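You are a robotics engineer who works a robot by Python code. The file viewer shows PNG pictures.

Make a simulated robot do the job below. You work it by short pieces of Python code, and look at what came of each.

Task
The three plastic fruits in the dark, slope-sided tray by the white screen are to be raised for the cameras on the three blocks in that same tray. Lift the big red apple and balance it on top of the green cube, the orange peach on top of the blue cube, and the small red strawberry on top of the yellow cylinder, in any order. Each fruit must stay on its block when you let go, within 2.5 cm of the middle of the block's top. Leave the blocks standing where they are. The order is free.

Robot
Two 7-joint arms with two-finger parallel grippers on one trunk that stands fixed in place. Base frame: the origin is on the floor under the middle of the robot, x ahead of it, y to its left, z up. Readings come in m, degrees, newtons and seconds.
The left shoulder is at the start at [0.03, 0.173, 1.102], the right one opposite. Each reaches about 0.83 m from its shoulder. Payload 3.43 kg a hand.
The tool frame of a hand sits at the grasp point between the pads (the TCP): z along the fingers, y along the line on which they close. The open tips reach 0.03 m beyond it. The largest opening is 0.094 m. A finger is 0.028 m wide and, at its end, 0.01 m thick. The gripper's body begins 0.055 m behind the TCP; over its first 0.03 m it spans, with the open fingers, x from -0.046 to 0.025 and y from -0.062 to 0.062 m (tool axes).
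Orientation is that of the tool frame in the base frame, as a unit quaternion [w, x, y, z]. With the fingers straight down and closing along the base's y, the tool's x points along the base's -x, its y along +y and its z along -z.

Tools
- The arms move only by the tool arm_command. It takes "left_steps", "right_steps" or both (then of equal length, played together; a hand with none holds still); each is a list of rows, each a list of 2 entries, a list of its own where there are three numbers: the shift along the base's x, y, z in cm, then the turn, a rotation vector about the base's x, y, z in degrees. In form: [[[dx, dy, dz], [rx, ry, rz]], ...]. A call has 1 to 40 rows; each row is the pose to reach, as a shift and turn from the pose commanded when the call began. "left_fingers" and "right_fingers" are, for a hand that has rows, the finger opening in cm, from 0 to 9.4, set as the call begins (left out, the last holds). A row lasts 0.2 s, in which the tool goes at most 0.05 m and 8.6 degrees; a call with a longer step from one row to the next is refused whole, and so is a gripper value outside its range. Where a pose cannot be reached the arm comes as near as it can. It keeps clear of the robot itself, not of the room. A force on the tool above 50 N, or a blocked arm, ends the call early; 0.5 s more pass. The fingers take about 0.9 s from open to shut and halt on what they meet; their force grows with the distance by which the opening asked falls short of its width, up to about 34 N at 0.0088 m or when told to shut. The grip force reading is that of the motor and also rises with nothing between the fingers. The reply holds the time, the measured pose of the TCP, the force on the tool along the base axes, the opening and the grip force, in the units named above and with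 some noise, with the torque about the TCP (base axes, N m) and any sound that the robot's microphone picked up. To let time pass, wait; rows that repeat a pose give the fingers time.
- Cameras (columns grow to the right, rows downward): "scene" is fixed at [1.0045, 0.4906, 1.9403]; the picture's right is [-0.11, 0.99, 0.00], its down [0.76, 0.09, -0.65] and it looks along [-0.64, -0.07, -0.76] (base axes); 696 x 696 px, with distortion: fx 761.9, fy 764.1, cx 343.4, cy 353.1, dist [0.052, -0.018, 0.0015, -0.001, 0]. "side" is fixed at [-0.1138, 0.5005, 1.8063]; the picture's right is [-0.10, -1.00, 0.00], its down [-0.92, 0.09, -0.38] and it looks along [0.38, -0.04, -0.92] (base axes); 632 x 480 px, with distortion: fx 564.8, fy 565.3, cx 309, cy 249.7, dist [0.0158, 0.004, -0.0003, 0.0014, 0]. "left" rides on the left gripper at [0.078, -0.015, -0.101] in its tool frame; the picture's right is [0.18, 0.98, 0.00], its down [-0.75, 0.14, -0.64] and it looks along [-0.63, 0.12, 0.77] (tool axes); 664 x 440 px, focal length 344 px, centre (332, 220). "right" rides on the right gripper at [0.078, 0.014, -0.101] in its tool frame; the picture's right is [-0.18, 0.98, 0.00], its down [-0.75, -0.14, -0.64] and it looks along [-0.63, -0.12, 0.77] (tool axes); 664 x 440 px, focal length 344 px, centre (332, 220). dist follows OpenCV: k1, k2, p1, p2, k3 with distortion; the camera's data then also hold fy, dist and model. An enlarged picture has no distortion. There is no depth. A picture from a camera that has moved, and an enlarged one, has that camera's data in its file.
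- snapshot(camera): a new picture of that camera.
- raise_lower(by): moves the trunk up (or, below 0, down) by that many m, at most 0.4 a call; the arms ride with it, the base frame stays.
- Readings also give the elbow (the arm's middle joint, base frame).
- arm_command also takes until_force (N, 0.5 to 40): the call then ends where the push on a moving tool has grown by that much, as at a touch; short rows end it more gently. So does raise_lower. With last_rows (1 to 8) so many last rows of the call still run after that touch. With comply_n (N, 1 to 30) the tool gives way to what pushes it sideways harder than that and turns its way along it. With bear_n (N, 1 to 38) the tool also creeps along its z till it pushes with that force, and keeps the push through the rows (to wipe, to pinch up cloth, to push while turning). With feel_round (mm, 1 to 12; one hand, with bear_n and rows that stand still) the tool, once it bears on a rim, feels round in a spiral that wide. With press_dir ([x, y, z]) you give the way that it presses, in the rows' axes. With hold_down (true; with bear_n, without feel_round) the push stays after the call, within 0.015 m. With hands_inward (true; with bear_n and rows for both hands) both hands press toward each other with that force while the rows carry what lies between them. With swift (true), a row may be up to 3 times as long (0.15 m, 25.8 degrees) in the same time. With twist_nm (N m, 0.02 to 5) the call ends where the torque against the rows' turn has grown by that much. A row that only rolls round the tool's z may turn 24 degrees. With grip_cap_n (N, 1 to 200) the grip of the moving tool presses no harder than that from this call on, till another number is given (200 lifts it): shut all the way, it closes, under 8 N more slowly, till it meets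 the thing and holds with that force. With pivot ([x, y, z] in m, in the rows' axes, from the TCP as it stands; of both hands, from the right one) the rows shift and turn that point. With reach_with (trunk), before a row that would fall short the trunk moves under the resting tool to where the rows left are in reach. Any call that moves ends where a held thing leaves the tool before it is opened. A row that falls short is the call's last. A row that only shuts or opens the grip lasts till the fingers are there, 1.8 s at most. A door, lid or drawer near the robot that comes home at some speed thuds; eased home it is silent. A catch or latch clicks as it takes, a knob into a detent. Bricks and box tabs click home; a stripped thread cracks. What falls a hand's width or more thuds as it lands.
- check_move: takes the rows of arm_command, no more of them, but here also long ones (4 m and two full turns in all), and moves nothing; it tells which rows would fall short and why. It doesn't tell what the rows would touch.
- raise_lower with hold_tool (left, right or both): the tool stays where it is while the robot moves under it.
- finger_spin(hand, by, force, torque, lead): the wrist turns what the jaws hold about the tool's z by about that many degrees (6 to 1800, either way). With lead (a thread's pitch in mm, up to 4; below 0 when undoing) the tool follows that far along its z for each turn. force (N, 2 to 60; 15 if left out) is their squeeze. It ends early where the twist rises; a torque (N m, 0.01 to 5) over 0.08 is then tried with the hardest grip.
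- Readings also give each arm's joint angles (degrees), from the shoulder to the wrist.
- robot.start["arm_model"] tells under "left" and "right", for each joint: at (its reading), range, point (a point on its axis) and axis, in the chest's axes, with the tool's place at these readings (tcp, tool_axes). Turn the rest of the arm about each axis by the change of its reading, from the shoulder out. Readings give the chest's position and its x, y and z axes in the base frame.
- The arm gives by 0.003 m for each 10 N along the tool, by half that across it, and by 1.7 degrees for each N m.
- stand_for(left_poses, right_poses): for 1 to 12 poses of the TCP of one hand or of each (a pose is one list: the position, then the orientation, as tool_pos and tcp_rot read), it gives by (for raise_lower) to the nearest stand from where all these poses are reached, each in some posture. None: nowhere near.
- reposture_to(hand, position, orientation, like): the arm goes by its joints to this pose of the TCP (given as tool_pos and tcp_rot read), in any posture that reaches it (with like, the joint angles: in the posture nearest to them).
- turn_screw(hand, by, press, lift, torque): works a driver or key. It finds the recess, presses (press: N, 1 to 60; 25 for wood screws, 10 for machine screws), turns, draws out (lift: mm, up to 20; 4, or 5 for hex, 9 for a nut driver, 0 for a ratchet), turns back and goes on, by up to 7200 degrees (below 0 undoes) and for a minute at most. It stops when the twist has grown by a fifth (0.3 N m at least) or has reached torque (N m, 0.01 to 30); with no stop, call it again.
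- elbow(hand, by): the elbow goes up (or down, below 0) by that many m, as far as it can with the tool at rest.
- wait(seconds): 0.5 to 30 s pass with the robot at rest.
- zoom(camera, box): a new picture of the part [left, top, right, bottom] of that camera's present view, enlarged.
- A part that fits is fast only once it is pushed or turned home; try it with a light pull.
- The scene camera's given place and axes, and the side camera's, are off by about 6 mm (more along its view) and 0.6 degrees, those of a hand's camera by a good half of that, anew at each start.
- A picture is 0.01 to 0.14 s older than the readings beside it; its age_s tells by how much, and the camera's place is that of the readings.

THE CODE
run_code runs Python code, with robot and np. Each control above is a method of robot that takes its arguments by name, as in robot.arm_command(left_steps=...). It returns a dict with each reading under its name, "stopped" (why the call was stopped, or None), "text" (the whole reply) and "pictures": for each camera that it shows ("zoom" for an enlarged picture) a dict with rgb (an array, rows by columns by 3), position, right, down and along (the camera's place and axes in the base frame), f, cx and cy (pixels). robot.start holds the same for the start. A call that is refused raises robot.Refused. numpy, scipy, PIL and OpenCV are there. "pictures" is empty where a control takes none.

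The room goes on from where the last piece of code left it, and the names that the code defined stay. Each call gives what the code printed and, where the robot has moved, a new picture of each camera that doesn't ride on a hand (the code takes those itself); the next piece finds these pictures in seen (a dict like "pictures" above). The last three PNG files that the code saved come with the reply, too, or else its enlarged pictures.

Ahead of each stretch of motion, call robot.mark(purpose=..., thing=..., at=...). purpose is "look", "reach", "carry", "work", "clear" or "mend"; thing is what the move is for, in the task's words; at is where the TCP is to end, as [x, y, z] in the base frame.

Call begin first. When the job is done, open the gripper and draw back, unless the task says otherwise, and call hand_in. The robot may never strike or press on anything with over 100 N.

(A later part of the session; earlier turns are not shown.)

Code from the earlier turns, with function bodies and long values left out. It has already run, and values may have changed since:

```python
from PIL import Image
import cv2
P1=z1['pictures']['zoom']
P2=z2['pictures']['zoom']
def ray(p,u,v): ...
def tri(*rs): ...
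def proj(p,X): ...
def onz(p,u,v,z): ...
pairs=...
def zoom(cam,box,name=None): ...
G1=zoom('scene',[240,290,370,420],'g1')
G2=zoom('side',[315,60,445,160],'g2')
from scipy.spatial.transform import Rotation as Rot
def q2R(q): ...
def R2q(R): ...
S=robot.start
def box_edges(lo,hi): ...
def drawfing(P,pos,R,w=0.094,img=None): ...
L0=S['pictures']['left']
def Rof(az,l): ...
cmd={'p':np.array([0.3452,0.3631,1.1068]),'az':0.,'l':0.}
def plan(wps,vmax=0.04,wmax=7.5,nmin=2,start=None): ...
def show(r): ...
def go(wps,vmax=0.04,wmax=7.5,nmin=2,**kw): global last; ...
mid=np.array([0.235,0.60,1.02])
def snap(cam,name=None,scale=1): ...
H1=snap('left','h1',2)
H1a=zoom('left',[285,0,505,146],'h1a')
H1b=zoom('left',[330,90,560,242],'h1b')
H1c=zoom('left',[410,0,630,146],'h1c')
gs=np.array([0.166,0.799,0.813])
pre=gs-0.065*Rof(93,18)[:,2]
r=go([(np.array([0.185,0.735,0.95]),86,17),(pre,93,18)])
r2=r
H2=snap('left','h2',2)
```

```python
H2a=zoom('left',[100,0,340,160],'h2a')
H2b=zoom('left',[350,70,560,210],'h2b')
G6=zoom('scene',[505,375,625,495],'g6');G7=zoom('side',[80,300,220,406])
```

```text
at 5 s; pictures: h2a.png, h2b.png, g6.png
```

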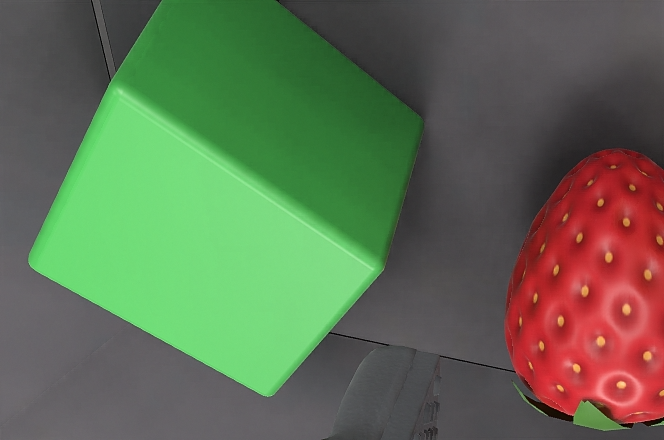

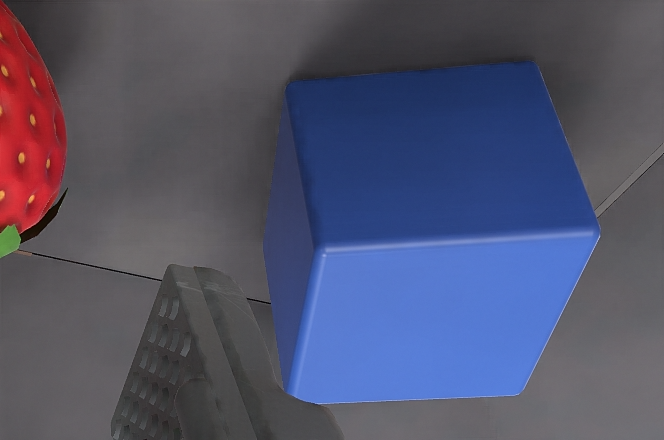

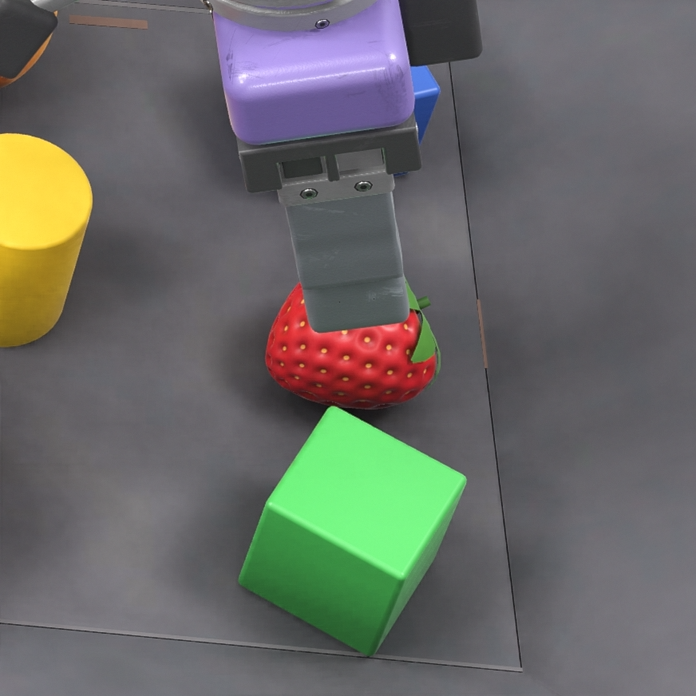

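```python
from scipy.optimize import least_squares
def adj(P,e):
    A=np.stack([P['right'],P['down'],P['along']],1);B=A@Rot.from_rotvec(e[3:]).as_matrix()
    Q=dict(P);Q['position']=P['position']+A@e[:3];Q['right'],Q['down'],Q['along']=B.T;return Q
def pose(r): return np.array(r['left_tool_pos']),q2R(r['left_tcp_rot'])
def T(r,v): p,R=pose(r);return p+R@np.array(v)
def corner(c,s,z0,k,top):
    a=c[2]+k*np.pi/2;return np.array([c[0]+s/2**.5*np.cos(a),c[1]+s/2**.5*np.sin(a),z0+(s if top else 0)])
# green: k0=g3(15deg),k1=g2,k2=g1,k3=g4 ; blue: k0=b4(-23deg),k1=b3,k2=b2,k3=b1
obs=[('s',P1,'g',2,1,501,429),('s',P1,'g',1,1,595,480),('s',P1,'g',0,1,550,551),('s',P1,'g',3,1,454,499),('s',P1,'g',3,0,434,553),('s',P1,'g',0,0,528,606),
('s',P1,'b',3,1,447,154),('s',P1,'b',2,1,533,135),('s',P1,'b',1,1,575,205),('s',P1,'b',0,1,487,225),('s',P1,'b',0,0,468,283),('s',P1,'b',1,0,554,264),('s',P1,'b',3,0,429,212),
('d',P2,'g',2,1,212,168),('d',P2,'g',1,1,155,141),('d',P2,'g',0,1,191,84),('d',P2,'g',3,1,247,110),('d',P2,'g',3,0,264,130),('d',P2,'g',2,0,230,185),
('d',P2,'b',2,1,160,436),('d',P2,'b',1,1,138,371),('d',P2,'b',0,1,203,339),('d',P2,'b',3,1,227,403),('d',P2,'b',3,0,246,412),
('h',H1b,'g',3,1,75,210),('h',H1b,'g',2,1,176,238),('h',H1b,'g',1,1,131,307),('h',H1b,'g',0,1,35,282),('h',H1b,'g',3,0,73,138),('h',H1b,'g',2,0,168,166),
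('h',H1b,'b',0,1,472,209),('h',H1b,'b',3,1,599,162),('h',H1b,'b',2,1,617,237),('h',H1b,'b',1,1,497,277),('h',H1b,'b',0,0,444,135),('h',H1b,'b',3,0,563,87),
('h',H2a,'g',3,1,117,86),('h',H2a,'g',2,1,383,268),('h',H2a,'g',1,1,271,398),('h',H2a,'g',0,1,27,263),('h',H2a,'g',2,0,424,119),
('h',H2b,'b',0,1,321,249),('h',H2b,'b',3,1,600,231),('h',H2b,'b',2,1,520,394),('h',H2b,'b',0,0,287,82),('h',H2b,'b',3,0,537,61)]
fobs=[('s',G6,T(r2,[0,-0.038,0.03]),361,327,3),('s',G1,T(S,[-0.013,0.052,0.029]),537,603,4),('s',G1,T(S,[-0.013,-0.052,0.029]),142,568,4),
('d',G2,T(S,[0.013,0.052,0.029]),108,450,4),
('h',H2,T(r2,[0.013,-0.029,0.029]),259,128.5,1.5),('h',H2,T(r2,[0.013,0.029,0.029]),403,154,1.5),
('h',L0,T(S,[0.013,-0.047,0.029]),213,121,1.5),('h',L0,T(S,[0.013,0.047,0.029]),443,161,1.5)]
pobs=[('s',P1,0,279.5,278),('d',P2,0,355,249),('h',H1a,0,524,286),('s',P1,1,58,121),('d',P2,1,523,448),('s',P1,2,49,561),('d',P2,2,505,81),('s',P1,3,634,614),('d',P2,3,143,112)]
def unpack(x): return {'s':x[0:6],'d':x[6:12],'h':x[12:18]},{'g':x[18:21],'b':x[21:24]},x[24],x[25],x[26:].reshape(-1,3)
def res(x):
    E,C,s,z0,Pt=unpack(x);o=[]
    for c,P,n,k,t,u,v in obs:o+=list((proj(adj(P,E[c]),corner(C[n],s,z0,k,t))-[u,v])/(2.5 if P is H2a or P is H2b else 1.2))
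    for c,P,X,u,v,sg in fobs:o+=list((proj(adj(P,E[c]),X)-[u,v])/sg)
    for c,P,i,u,v in pobs:o+=list((proj(adj(P,E[c]),Pt[i])-[u,v])/1.5)
    o+=list((Pt[1:,2]-z0)/0.002)
    for c,k in(('s',1),('d',1),('h',.55)):o+=list(E[c]/(k*np.array([.005,.005,.009,.008,.008,.008])))
    return np.array(o)
x0=np.r_[np.zeros(18),0.243,0.796,np.radians(15),0.075,0.802,np.radians(-23),0.044,0.772,.15,.695,.825,.03,.6,.772,.277,.6,.772,.277,.85,.772]
sol=least_squares(res,x0,x_scale=0.01);E,C,s_,z0,Pt=unpack(sol.x)
print(np.sqrt(np.mean(sol.fun**2)),np.abs(sol.fun).max());print(E,C,s_,z0,Pt,sep='\n')
print('sd',np.sqrt(np.diag(np.linalg.inv(sol.jac.T@sol.jac)))[18:29])
print(sol.fun[2*len(obs):2*len(obs)+16])
print('g1',corner(C['g'],s_,z0,2,1),'b4',corner(C['b'],s_,z0,0,1))
```

```text
0.6459483910410868 2.168860649114284
{'s': array([ 0.001 , -0.002 ,  0.0018,  0.0037,  0.003 ,  0.0045]), 'd': array([ 0.0019, -0.0008, -0.0028, -0.0084, -0.0009, -0.0042]), 'h': array([ 0.0004,  0.0003,  0.0029,  0.0091,  0.0063, -0.0011])}
{'g': array([0.2395, 0.7988, 0.2608]), 'b': array([ 0.0711,  0.8058, -0.4109])}
0.04349792913046556
0.7706635990355621
[[0.1448 0.6974 0.8226]
 [0.0211 0.6035 0.7696]
 [0.2688 0.6036 0.7699]
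 [0.2684 0.8517 0.7706]]
sd [0.0004 0.0007 0.0042 0.0005 0.0007 0.0045 0.0001 0.0008 0.0005 0.0007
 0.0011]
[-1.4715 -0.9309 -0.8336 -0.1819  0.5645  0.3096  0.7022 -0.5223  2.1689
 -0.1414 -0.3017 -0.6922  0.1494  1.1983 -2.0728  0.4857]
g1 [0.2098 0.7909 0.8142] b4 [0.0992 0.7935 0.8142]
at 5 s; pictures: none, as the robot has not moved
```

```python
from numpy.polynomial import legendre as Lg
def mask(P,kind,X):
    hsv=cv2.cvtColor(P['rgb'],cv2.COLOR_RGB2HSV).astype(int);h,s,v=hsv.transpose(2,0,1)
    m={'red':((h<13)|(h>165))&(s>90),'or':(h>3)&(h<30)&(s>90),'ye':(h>18)&(h<36)&(s>80)}[kind]&(v>45)
    m=cv2.morphologyEx(m.astype(np.uint8),cv2.MORPH_OPEN,np.ones((3,3)))
    cs,_=cv2.findContours(m,cv2.RETR_EXTERNAL,cv2.CHAIN_APPROX_NONE)
    uv=tuple(map(float,proj(P,X)))
    return max(cs,key=lambda c:cv2.pointPolygonTest(c,uv,True))[:,0].astype(float)
def planes(P,kind,X,skip=None):
    c=mask(P,kind,X);H,W=P['rgb'].shape[:2];out=[]
    for a in np.radians(np.arange(0,360,8)):
        n2=np.array([np.cos(a),np.sin(a)]);q=c[np.argmax(c@n2)]
        if q[0]<2 or q[1]<2 or q[0]>W-3 or q[1]>H-3: continue
        if skip and skip(q): continue
        q=q+0.4*n2;t=np.array([-n2[1],n2[0]])
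        o,d1=ray(P,*(q-5*t));_,d2=ray(P,*(q+5*t));n=np.cross(d1,d2);n/=np.linalg.norm(n)
        if n@(X-o)>0:n=-n
        out.append([*n,n@o])
    return np.array(out)
def axis(x): return np.array([np.cos(x[4])*np.cos(x[3]),np.cos(x[4])*np.sin(x[3]),np.sin(x[4])])
def hfun(x,N): return N@x[:3]+Lg.legval(N@axis(x),[x[5],0,*x[6:]])
def supp(x,n):
    n=np.array(n,float);n/=np.linalg.norm(n);a=axis(x);c=[x[5],0,*x[6:]];t=n@a
    return x[:3]+Lg.legval(t,c)*n+Lg.legval(t,Lg.legder(c))*(a-t*n)
def fit(pl,X,az,el,r):
    so=least_squares(lambda x:hfun(x,pl[:,:3])-pl[:,3],np.r_[X,np.radians([az,el]),r,0.001,0.0005,0],loss='soft_l1',f_scale=0.0005,x_scale=[.001]*3+[.1,.1]+[.001]*4,gtol=1e-14)
    x=so.x;print('c',x[:3],'axis',np.degrees(x[3:5]),'coef',x[5:],'rms',np.sqrt(np.mean(so.fun**2)).round(5),'bottom',supp(x,[0,0,-1]),'top',supp(x,[0,0,1]));return x
A1=adj(P1,E['s']);A2=adj(P2,E['d']);hd=lambda P:adj(P,E['h'])
X=np.array([0.165,0.803,0.792])
ST=fit(np.vstack([planes(P,'red',X) for P in(A1,A2,hd(H2))]),X,93,15,0.024)
X=np.array([0.237,0.649,0.807])
AP=fit(np.vstack([planes(P,'red',X) for P in(A1,A2,hd(H1a))]),X,35,15,0.04)
X=np.array([0.052,0.685,0.80])
PE=fit(np.vstack([planes(P,'or',X) for P in(A1,A2,hd(H1c))]),X,190,25,0.03)
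for nm,x,azs in(('st',ST,(85,93,100,108)),('ap',AP,(25,35,45,65)),('pe',PE,(10,30,60,90))):
    for az in azs:
        y=Rof(az,0)[:,1];a,b=supp(x,y),supp(x,-y);print(nm,az,'w %.4f'%((a-b)@y),a,b,'mid',(a+b)/2)
print('stem straw',tri(ray(A1,566,357),ray(A2,157,254)))
print('yellow r',np.linalg.norm(onz(A1,331,283,Pt[0,2])-onz(A1,229,272,Pt[0,2]))/2)
```

```text
c [0.166  0.805  0.7916] axis [110.3347  19.925 ] coef [ 0.025   0.     -0.0039 -0.    ] rms 0.0007 bottom [0.1652 0.807  0.7682] top [0.1651 0.8072 0.8182]
c [0.2359 0.6485 0.807 ] axis [42.7058  4.8423] coef [ 0.0403  0.0013 -0.0017 -0.0021] rms 0.00042 bottom [0.2364 0.649  0.7682] top [0.2388 0.6513 0.8461]
c [0.0525 0.6845 0.8019] axis [191.2577  41.2882] coef [ 0.0319 -0.0005 -0.0008 -0.0006] rms 0.00042 bottom [0.0528 0.6846 0.77  ] top [0.0542 0.6848 0.8342]
st 85 w 0.0500 [0.1394 0.8083 0.792 ] [0.1893 0.8038 0.792 ] mid [0.1643 0.8061 0.792 ]
st 93 w 0.0500 [0.1394 0.8068 0.7929] [0.1894 0.8093 0.7928] mid [0.1644 0.8081 0.7928]
st 100 w 0.0500 [0.1396 0.8051 0.7933] [0.1889 0.8136 0.7933] mid [0.1642 0.8094 0.7933]
st 108 w 0.0500 [0.1403 0.8023 0.7936] [0.1879 0.8178 0.7936] mid [0.1641 0.8101 0.7936]
ap 25 w 0.0794 [0.2243 0.6876 0.8075] [0.2492 0.6116 0.8066] mid [0.2368 0.6496 0.8071]
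ap 35 w 0.0781 [0.2172 0.6835 0.8074] [0.2578 0.6166 0.8069] mid [0.2375 0.6501 0.8071]
ap 45 w 0.0777 [0.2096 0.6771 0.8071] [0.2657 0.6232 0.8072] mid [0.2377 0.6502 0.8072]
ap 65 w 0.0802 [0.1983 0.6611 0.8065] [0.2753 0.6365 0.8075] mid [0.2368 0.6488 0.807 ]
pe 10 w 0.0638 [0.0461 0.7157 0.8026] [0.0571 0.6529 0.8027] mid [0.0516 0.6843 0.8027]
pe 30 w 0.0640 [0.0355 0.7119 0.8028] [0.0682 0.6569 0.802 ] mid [0.0518 0.6844 0.8024]
pe 60 w 0.0643 [0.0246 0.7011 0.8013] [0.0802 0.6688 0.8015] mid [0.0524 0.685  0.8014]
pe 90 w 0.0639 [0.0204 0.6851 0.7993] [0.0844 0.6845 0.8018] mid [0.0524 0.6848 0.8005]
stem straw (array([0.1591, 0.8268, 0.8021]), [np.float64(0.0011992597107044923), np.float64(0.0011992597107044305)])
yellow r 0.02234495361786594
at 5 s; pictures: none, as the robot has not moved
```

```python
Rg=Rof(107,15);cs=np.array([0.1638,0.811,0.7945]);gs=cs-0.0175*Rg[:,2]
print(gs)
robot.mark(purpose='reach',thing='small red strawberry',at=list(map(float,gs)))
r=go([(gs-0.042*Rg[:,2],107,15),(gs,107,15)],vmax=0.012,wmax=6)
r3=r
H3=snap('left','h3',2);G8=zoom('scene',[505,375,625,495],'g8')
```

```text
[0.1651 0.8067 0.8114]
stopped None t 6.9 pos [0.1652, 0.8073, 0.8116] az 107.0 lean 14.8 roll -0.1 F [-0.3, -0.8, 0.0] w 0.0581 gf 0.1 J [67.2, 63.1, -27.2, 37.3, 13.8, 49.9, 28.7] el [0.1332, 0.4815, 1.114] chest [-0.0, 0.0008, 1.1014]
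at 7 s; pictures: scene, side, h3.png, g8.png
```

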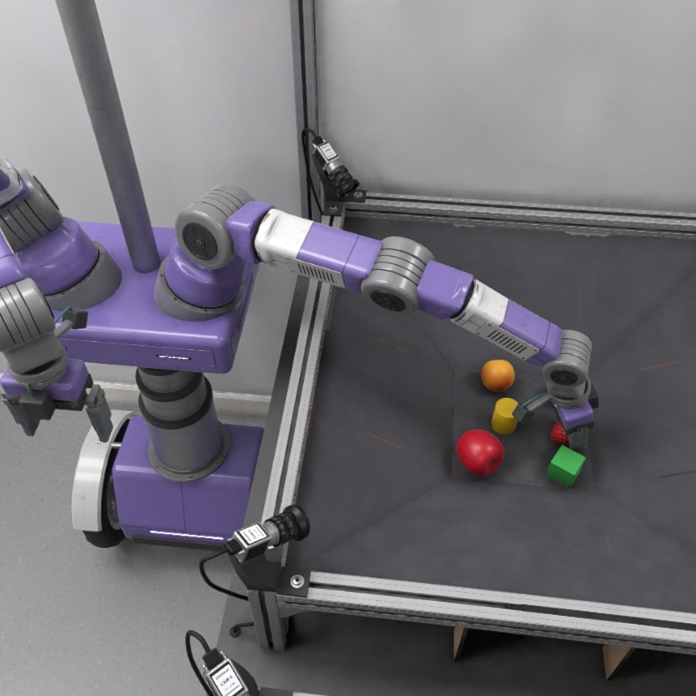

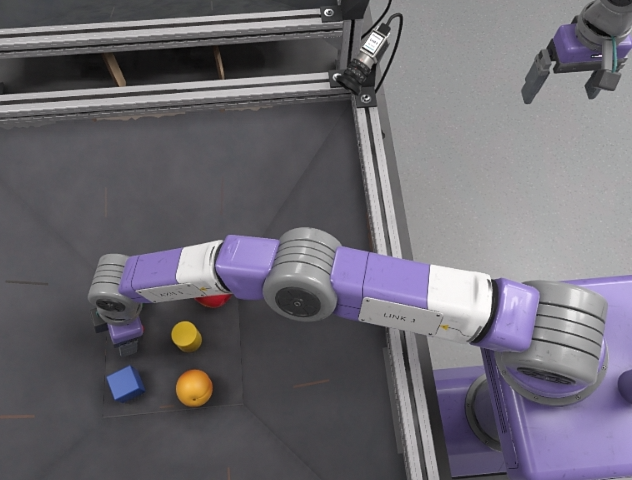

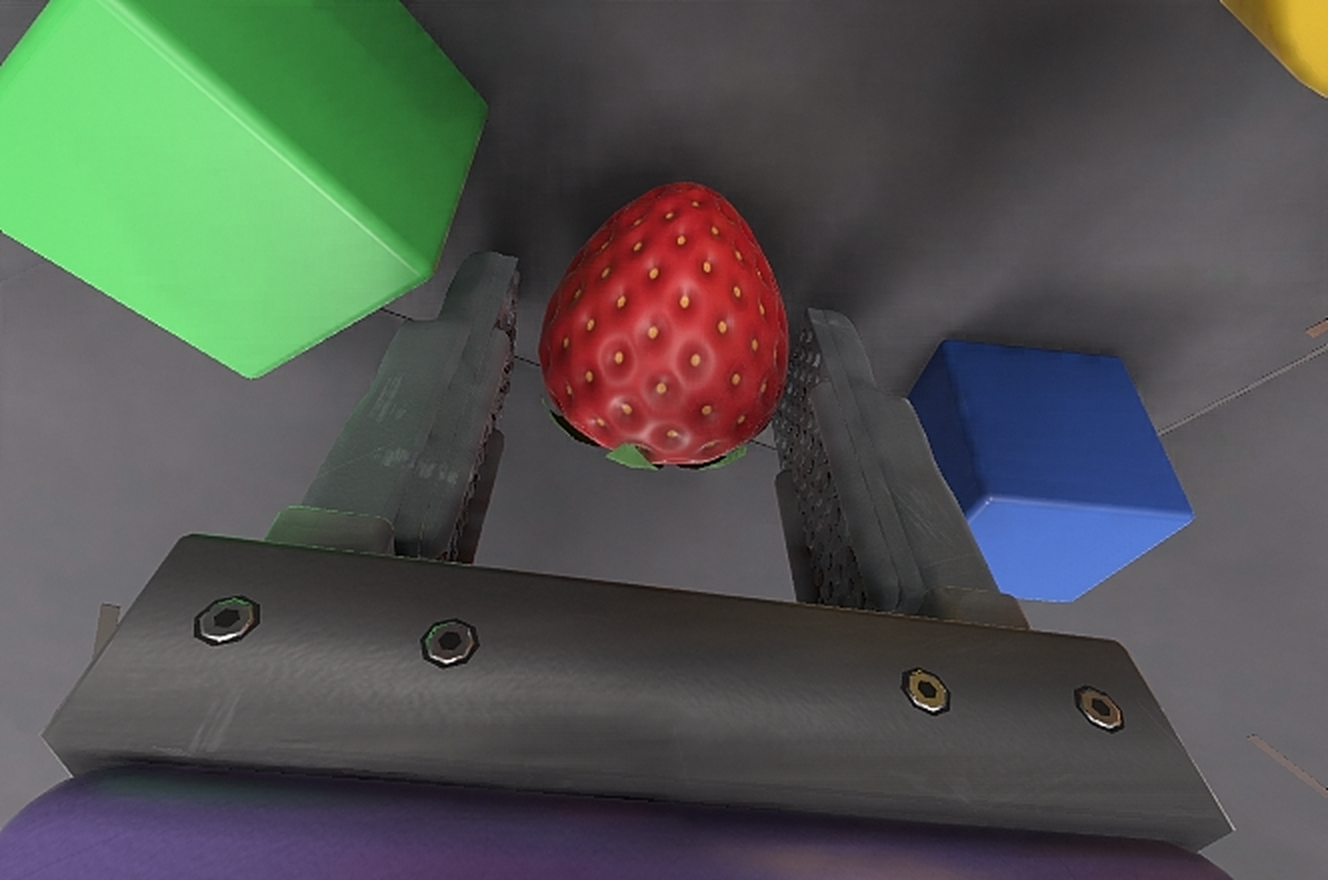

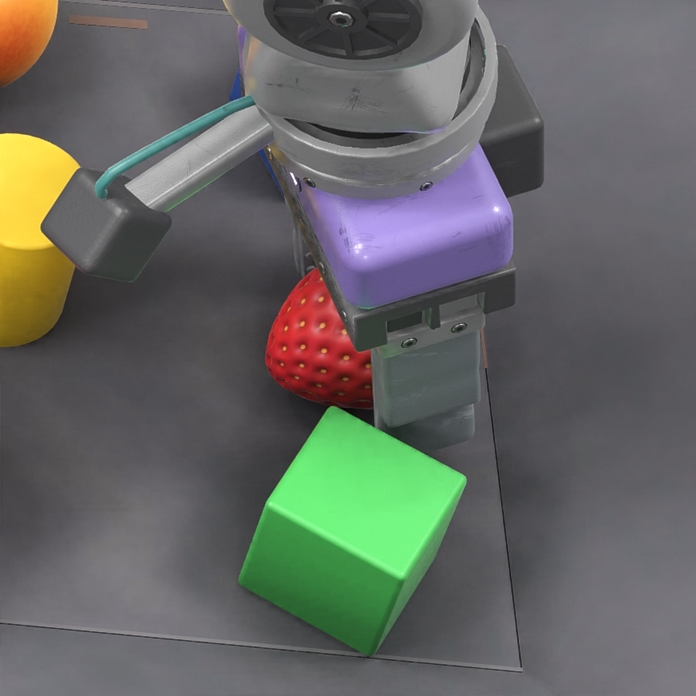

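```python
d=0.001*Rg[:,1]
r=robot.arm_command(left_steps=[[list(map(float,d*100)),[0,0,0]]],left_fingers=0,grip_cap_n=12);cmd['p']=cmd['p']+d;show(r);r4=r
H4=snap('left','h4',2);G9=zoom('scene',[505,375,625,495],'g9')
```

```text
stopped None t 7.9 pos [0.1649, 0.8068, 0.8119] az 107.0 lean 14.8 roll -0.1 F [-0.3, 0.1, -0.4] w 0.0492 gf 0.6 J [67.2, 62.9, -27.1, 37.7, 13.8, 49.7, 28.5] el [0.1297, 0.4807, 1.1117] chest [-0.0, 0.0007, 1.1014]
at 8 s; pictures: scene, side, h4.png, g9.png
```

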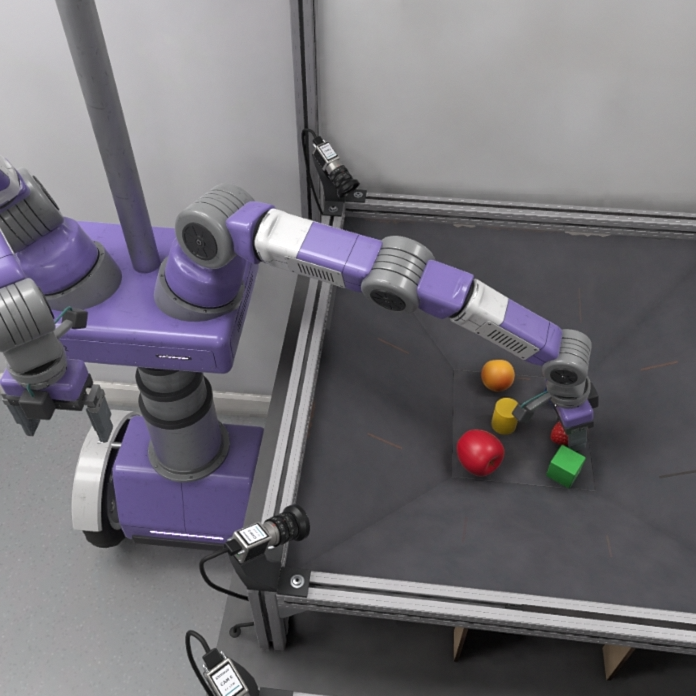

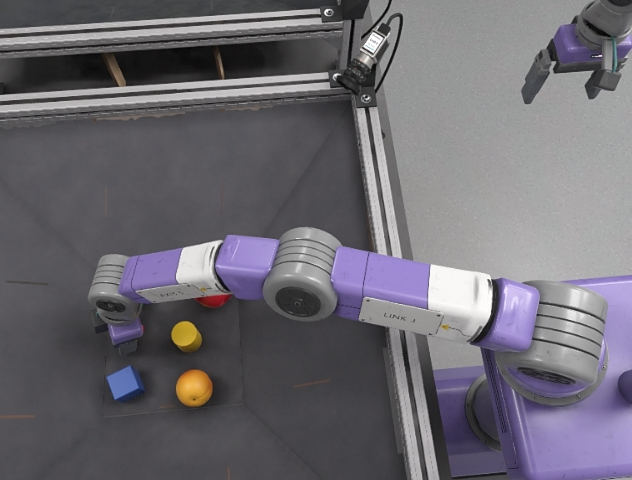

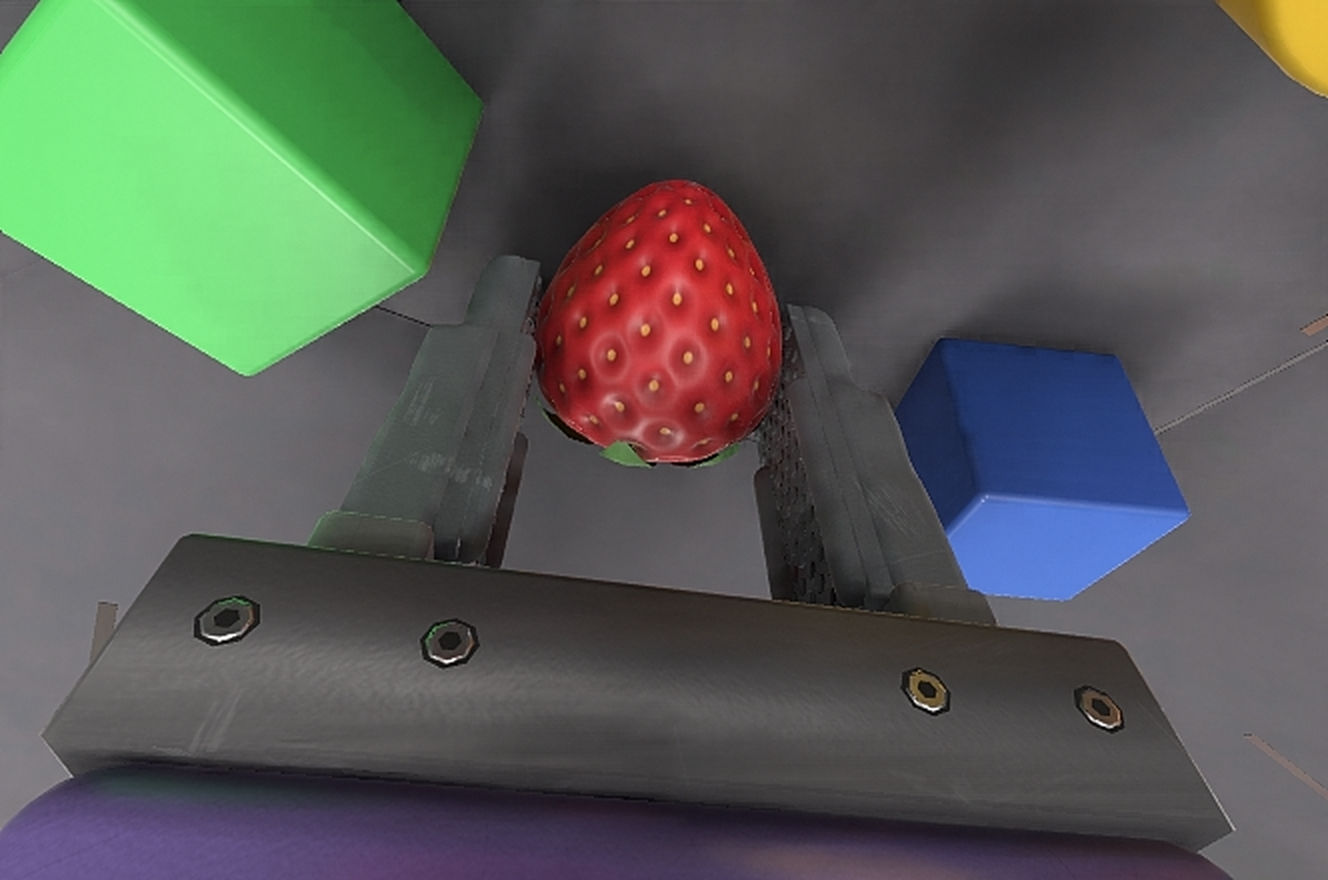

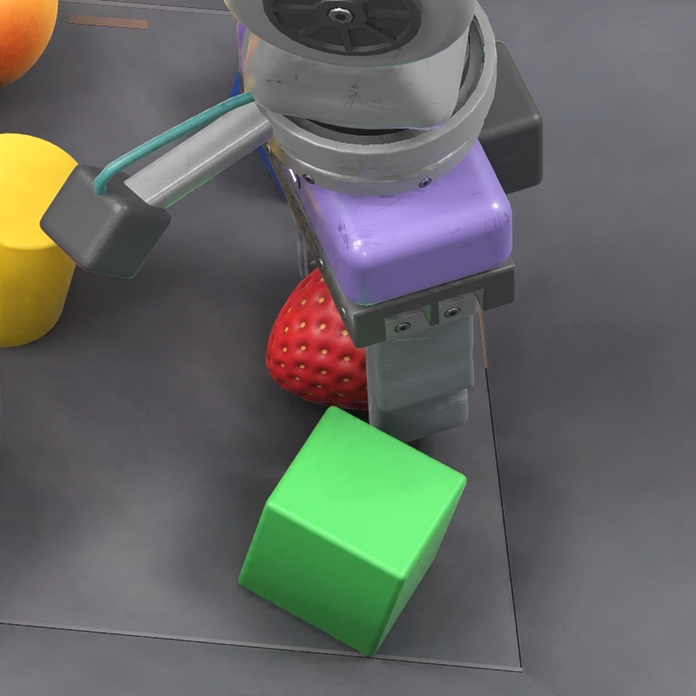

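```python
q=robot.snapshot(camera='left');print(q['text'])
if 'left_grip_force' not in q:
    q=robot.wait(seconds=0.5)
show(q);r4=q
H4=snap('left','h4',2)
```

```text
taken
stopped None t 8.4 pos [0.1649, 0.8068, 0.8119] az 107.0 lean 14.8 roll -0.1 F [-0.6, 0.2, 0.0] w 0.0482 gf 10.3 J [67.2, 62.9, -27.1, 37.7, 13.8, 49.7, 28.5] el [0.1297, 0.4807, 1.1117] chest [-0.0, 0.0007, 1.1014]
at 8 s; pictures: scene, side, h4.png
```

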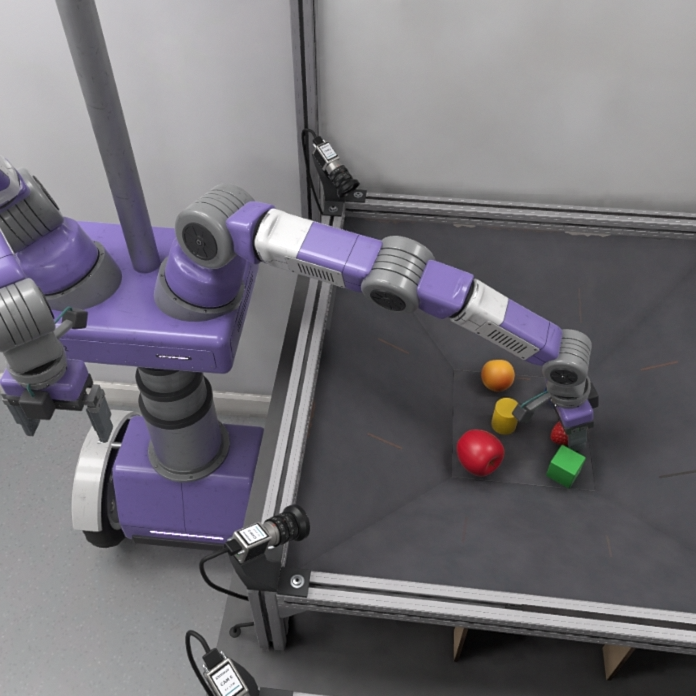

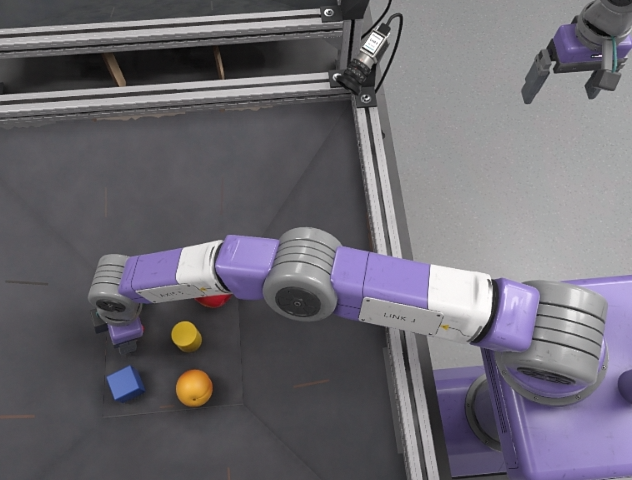

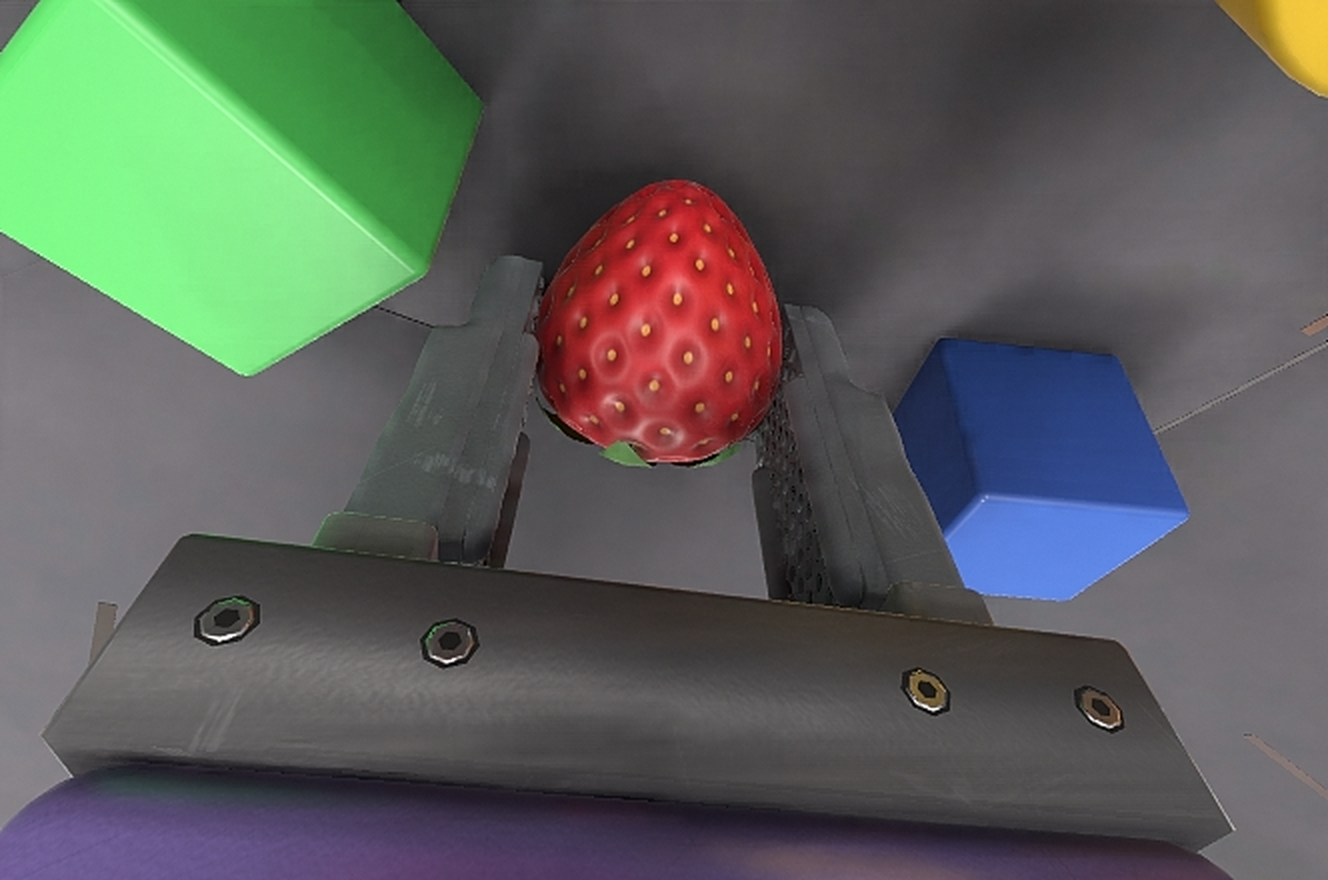

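```python
Y=Pt[0].copy();pg,_=pose(r4)
off=pg-np.array([0.166,0.805,z0]);pl=Y+off;print(pl)
robot.mark(purpose='carry',thing='small red strawberry',at=list(map(float,pl)))
r=go([(cmd['p']+[0,-0.004,0.04],107,15),(np.array([0.156,0.76,0.888]),107,15),(pl+[0.001,0.008,0.024],107,15),(pl+[0,0,0.010],107,15)],vmax=0.025)
r5=r
H5=snap('left','h5',2);G10=zoom('scene',[450,340,570,460],'g10');G11=zoom('side',[125,290,245,381],'g11')
```

```text
[0.1437 0.6992 0.8638]
time_s: 10.5
left_tool_pos: [0.149, 0.7321, 0.8868]
left_tcp_rot: [-0.077, 0.797, -0.59, -0.104]
left_ft_force: [0.7, -0.1, 0.2]
left_wrist_torque: [0.01, 0.0, 0.01]
left_grip_width: 0.0332
left_grip_force: 0.1
left_joint angles: [55.6, 38.3, -30.5, 77.9, 9.9, 35.3, 26.2]
left_elbow: [0.1436, 0.4379, 1.2568]
right_tool_pos: [0.4262, 0.0408, 1.0803]
right_tcp_rot: [0.0, 0.0, 1.0, 0.0]
right_ft_force: [0.8, 0.3, -0.1]
right_wrist_torque: [-0.04, 0.0, -0.03]
right_grip_width: 0.094
right_grip_force: 0.0
right_joint angles: [-37.9, 35.5, -6.0, 90.4, -14.5, 66.0, 40.0]
right_elbow: [0.2, -0.1341, 1.3733]
left joints allow a turn about the tool's z of: [240.0, -180.0]
trunk travel left (down, up): [-0.219, 0.191]
chest position: [-0.0, 0.0006, 1.1014]
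chest axes: [[1.0, 0.0, 0.0], [0.0, 1.0, 0.0001], [0.0, -0.0001, 1.0]]
stopped in row 7 (left hand): the held thing left the tool; the commanded pose is now the measured one
stopped stopped in row 7 (left hand): the held thing left the tool; the commanded pose is now the measured one t 10.5 pos [0.149, 0.7321, 0.8868] az 107.0 lean 14.9 roll -0.0 F [0.7, -0.1, 0.2] w 0.0332 gf 0.1 J [55.6, 38.3, -30.5, 77.9, 9.9, 35.3, 26.2] el [0.1436, 0.4379, 1.2568] chest [-0.0, 0.0006, 1.1014]
at 11 s; pictures: scene, side, h5.png, g10.png, g11.png
```

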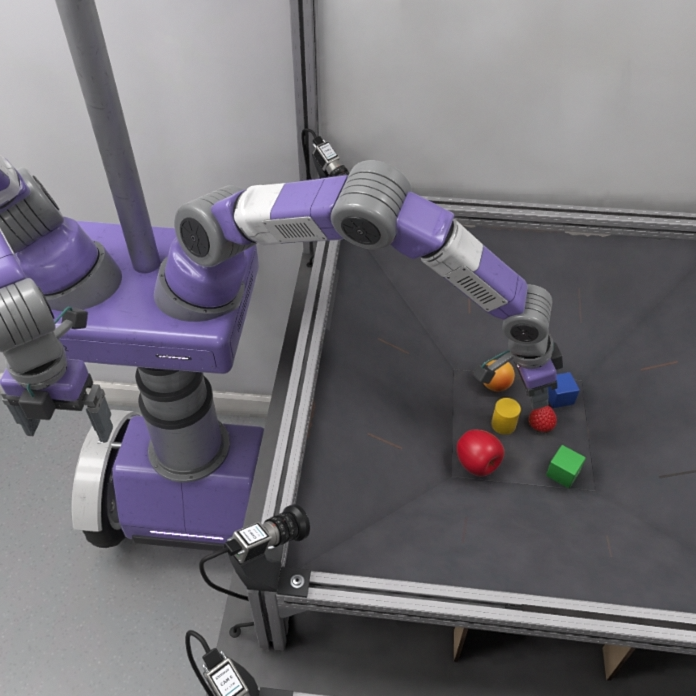

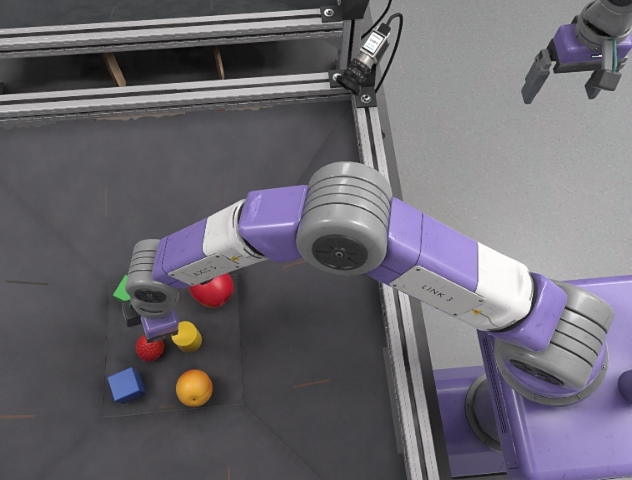

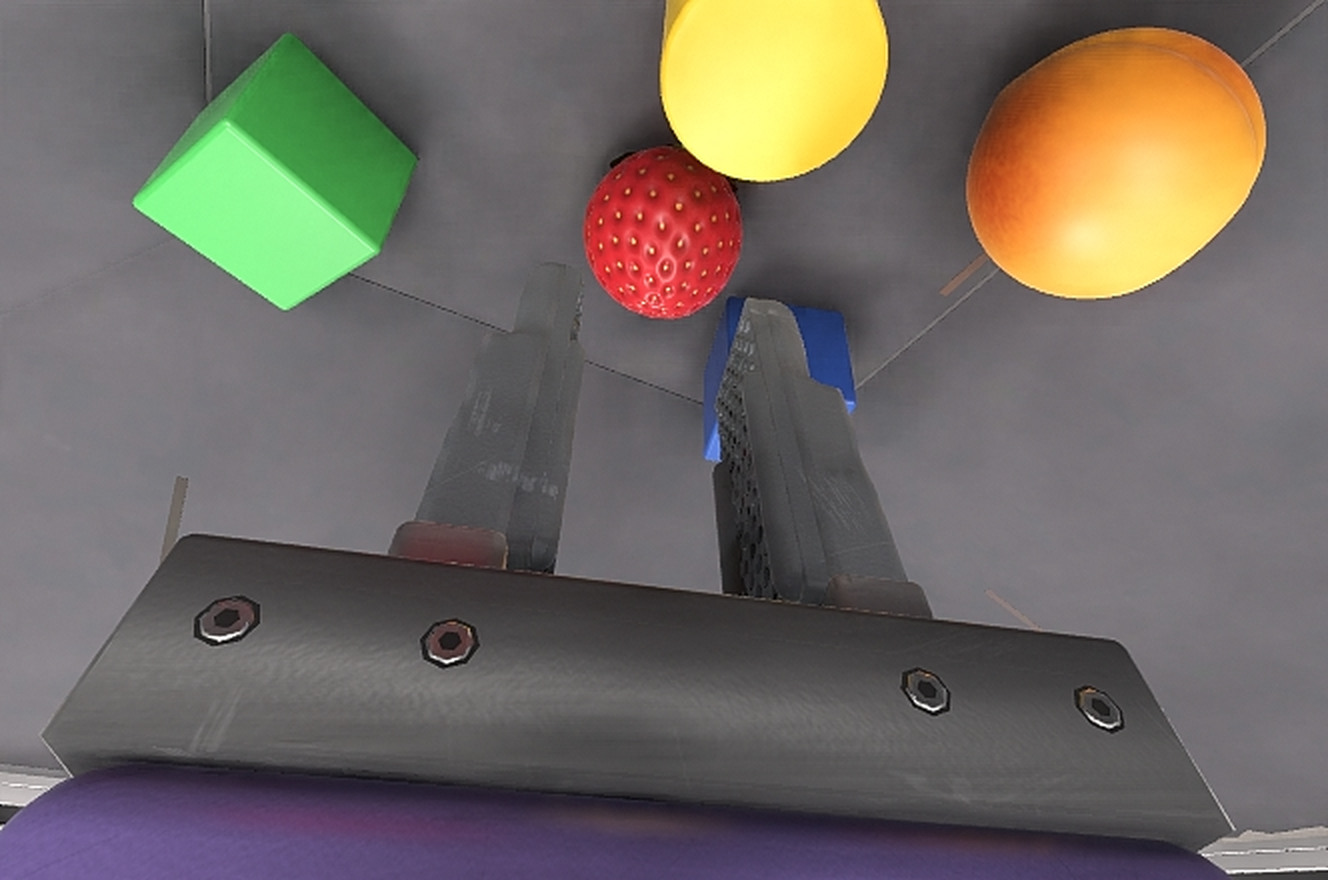

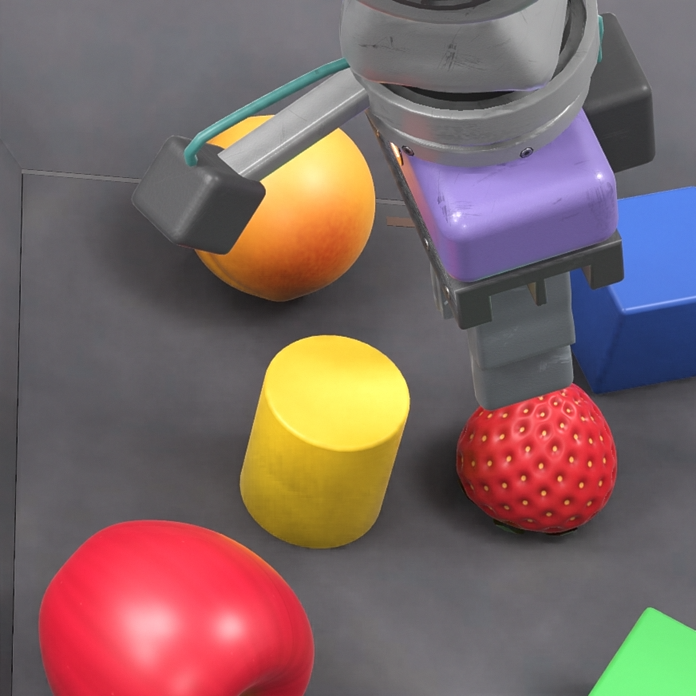

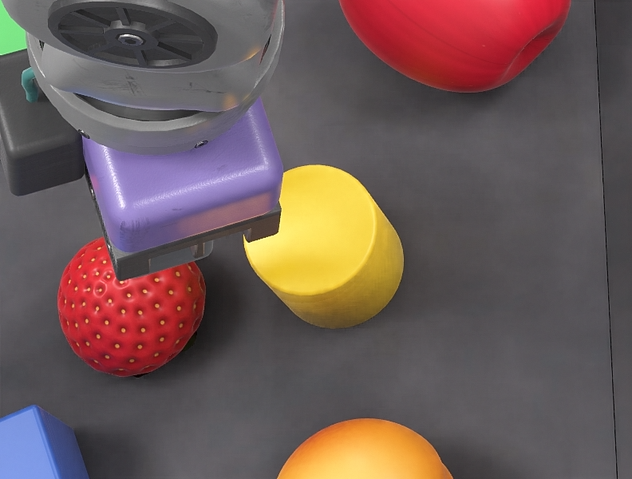

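```python
sc=lambda P:adj(P,E['s']);sd=lambda P:adj(P,E['d'])
G12=zoom('scene',[440,340,610,510]);G13=zoom('side',[85,245,255,415]);H5a=zoom('left',[250,20,470,166])
def drawcube(P,c,img):
    for t in(0,1):
        for k in range(4):
            for a,b in(((k,t),((k+1)%4,t)),((k,0),(k,1))):
                cv2.line(img,tuple(np.round(proj(P,corner(c,s_,z0,*a))*16).astype(int)),tuple(np.round(proj(P,corner(c,s_,z0,*b))*16).astype(int)),(255,255,255),1,cv2.LINE_AA,4)
    return img
def drawcirc(P,c,rad,img,col=(0,0,255)):
    a=np.linspace(0,2*np.pi,60);uv=proj(P,c+rad*np.c_[np.cos(a),np.sin(a),0*a])
    cv2.polylines(img,[np.round(uv*16).astype(np.int32)],True,col,1,cv2.LINE_AA,4);return img
def overlay(P,name,scale=1):
    img=P['rgb'].copy();drawcube(P,C['g'],img);drawcube(P,C['b'],img);drawcirc(P,Y,0.0222,img)
    im=Image.fromarray(img);im.resize((im.width*scale,im.height*scale),Image.LANCZOS).save(name+'.png')
overlay(sc(G12),'a');overlay(sd(G13),'b');overlay(hd(H5a),'c',2)
X,e=tri(ray(sc(G10),537,457),ray(sd(G11),131,303),ray(hd(H5),332,116));print(X,e)
```

```text
[0.1345 0.7671 0.7844] [np.float64(0.00019146916170055886), np.float64(0.0003322093495296362), np.float64(0.000469185081395103)]
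at 12 s; pictures: a.png, b.png, c.png
```

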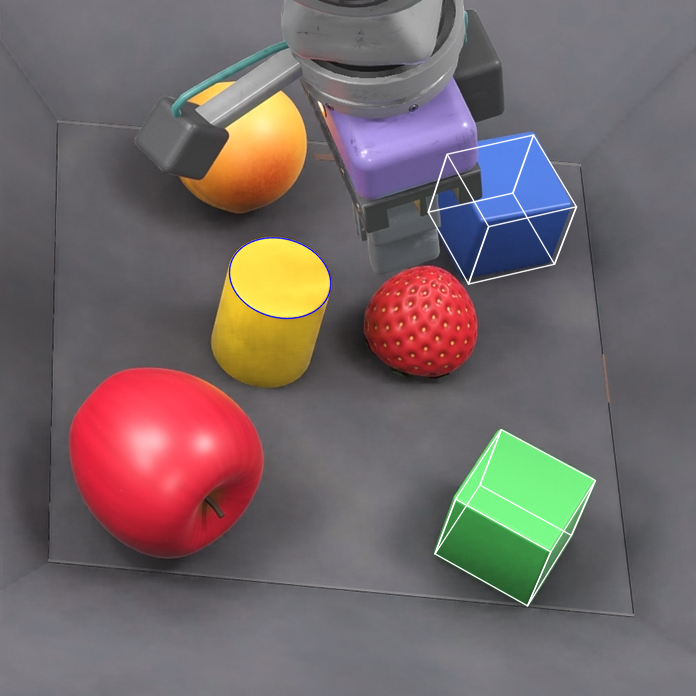

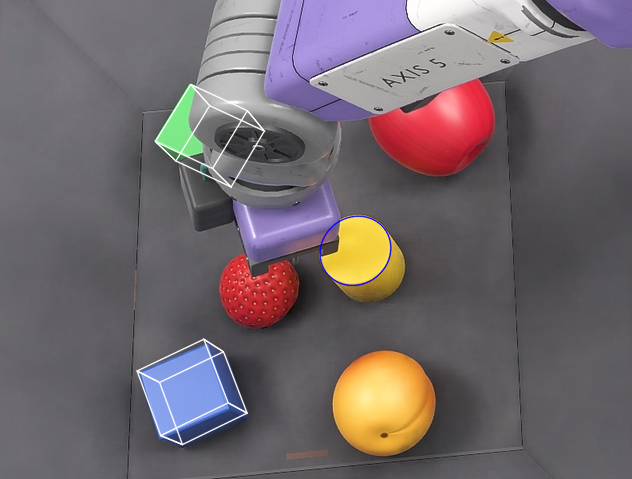

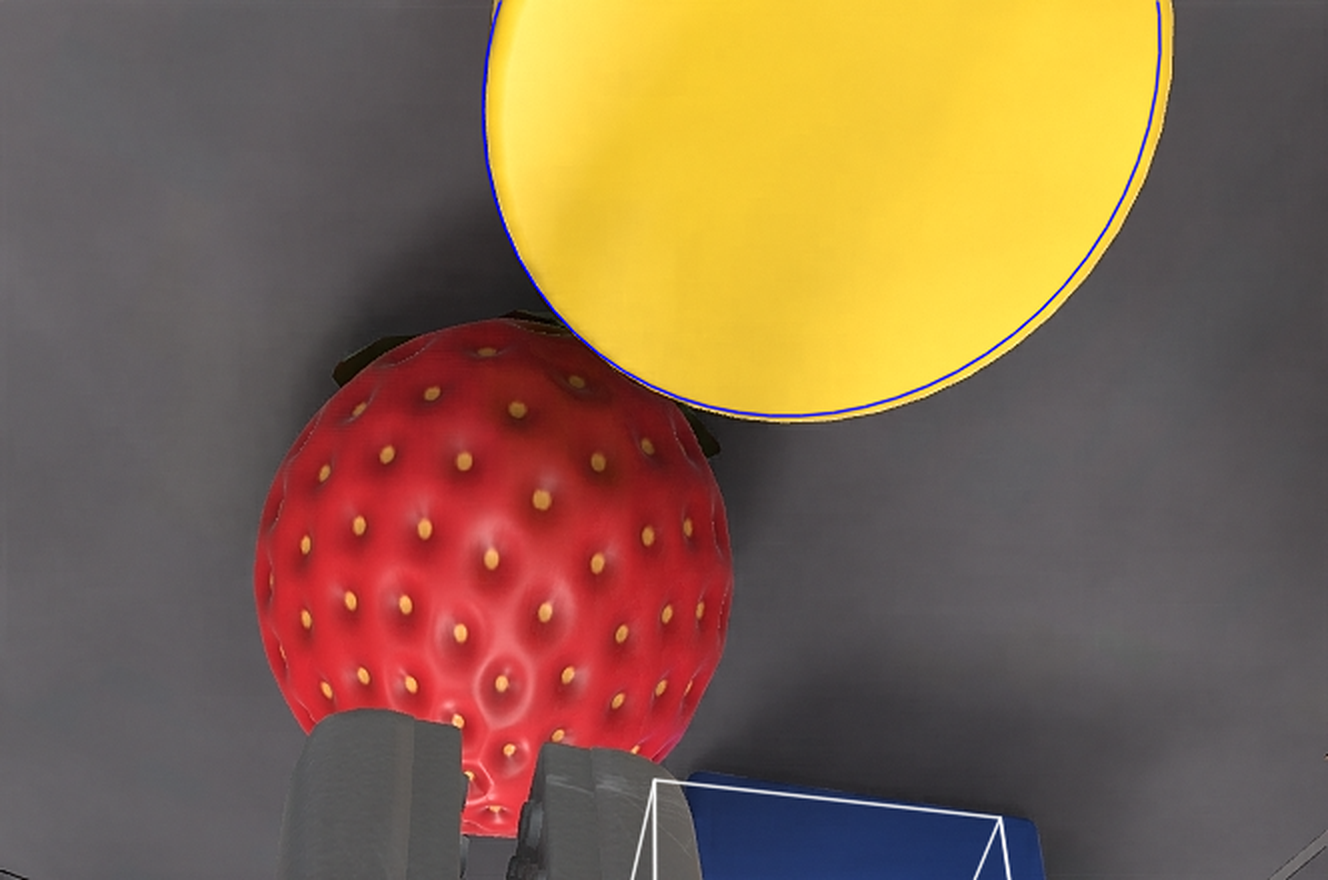

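```python
gs=np.array([0.1343,0.7671,0.8025])
robot.mark(purpose='mend',thing='small red strawberry',at=list(map(float,gs)))
r=go([(gs+[0,0,0.062],107,0)],vmax=0.015,wmax=4,left_fingers=6.8)
r6=r
H6=snap('left','h6',2);G14=zoom('scene',[480,350,600,470],'g14');H6a=zoom('left',[230,20,450,166],'h6a')
```

```text
stopped None t 13.7 pos [0.1344, 0.7672, 0.8657] az 107.0 lean 0.2 roll 0.2 F [-0.1, -0.6, -0.2] w 0.0673 gf 0.2 J [71.8, 54.7, -22.5, 41.5, 16.8, 66.4, 20.8] el [0.1078, 0.4815, 1.1587] chest [-0.0001, 0.001, 1.1014]
at 14 s; pictures: scene, side, h6.png, g14.png, h6a.png
```

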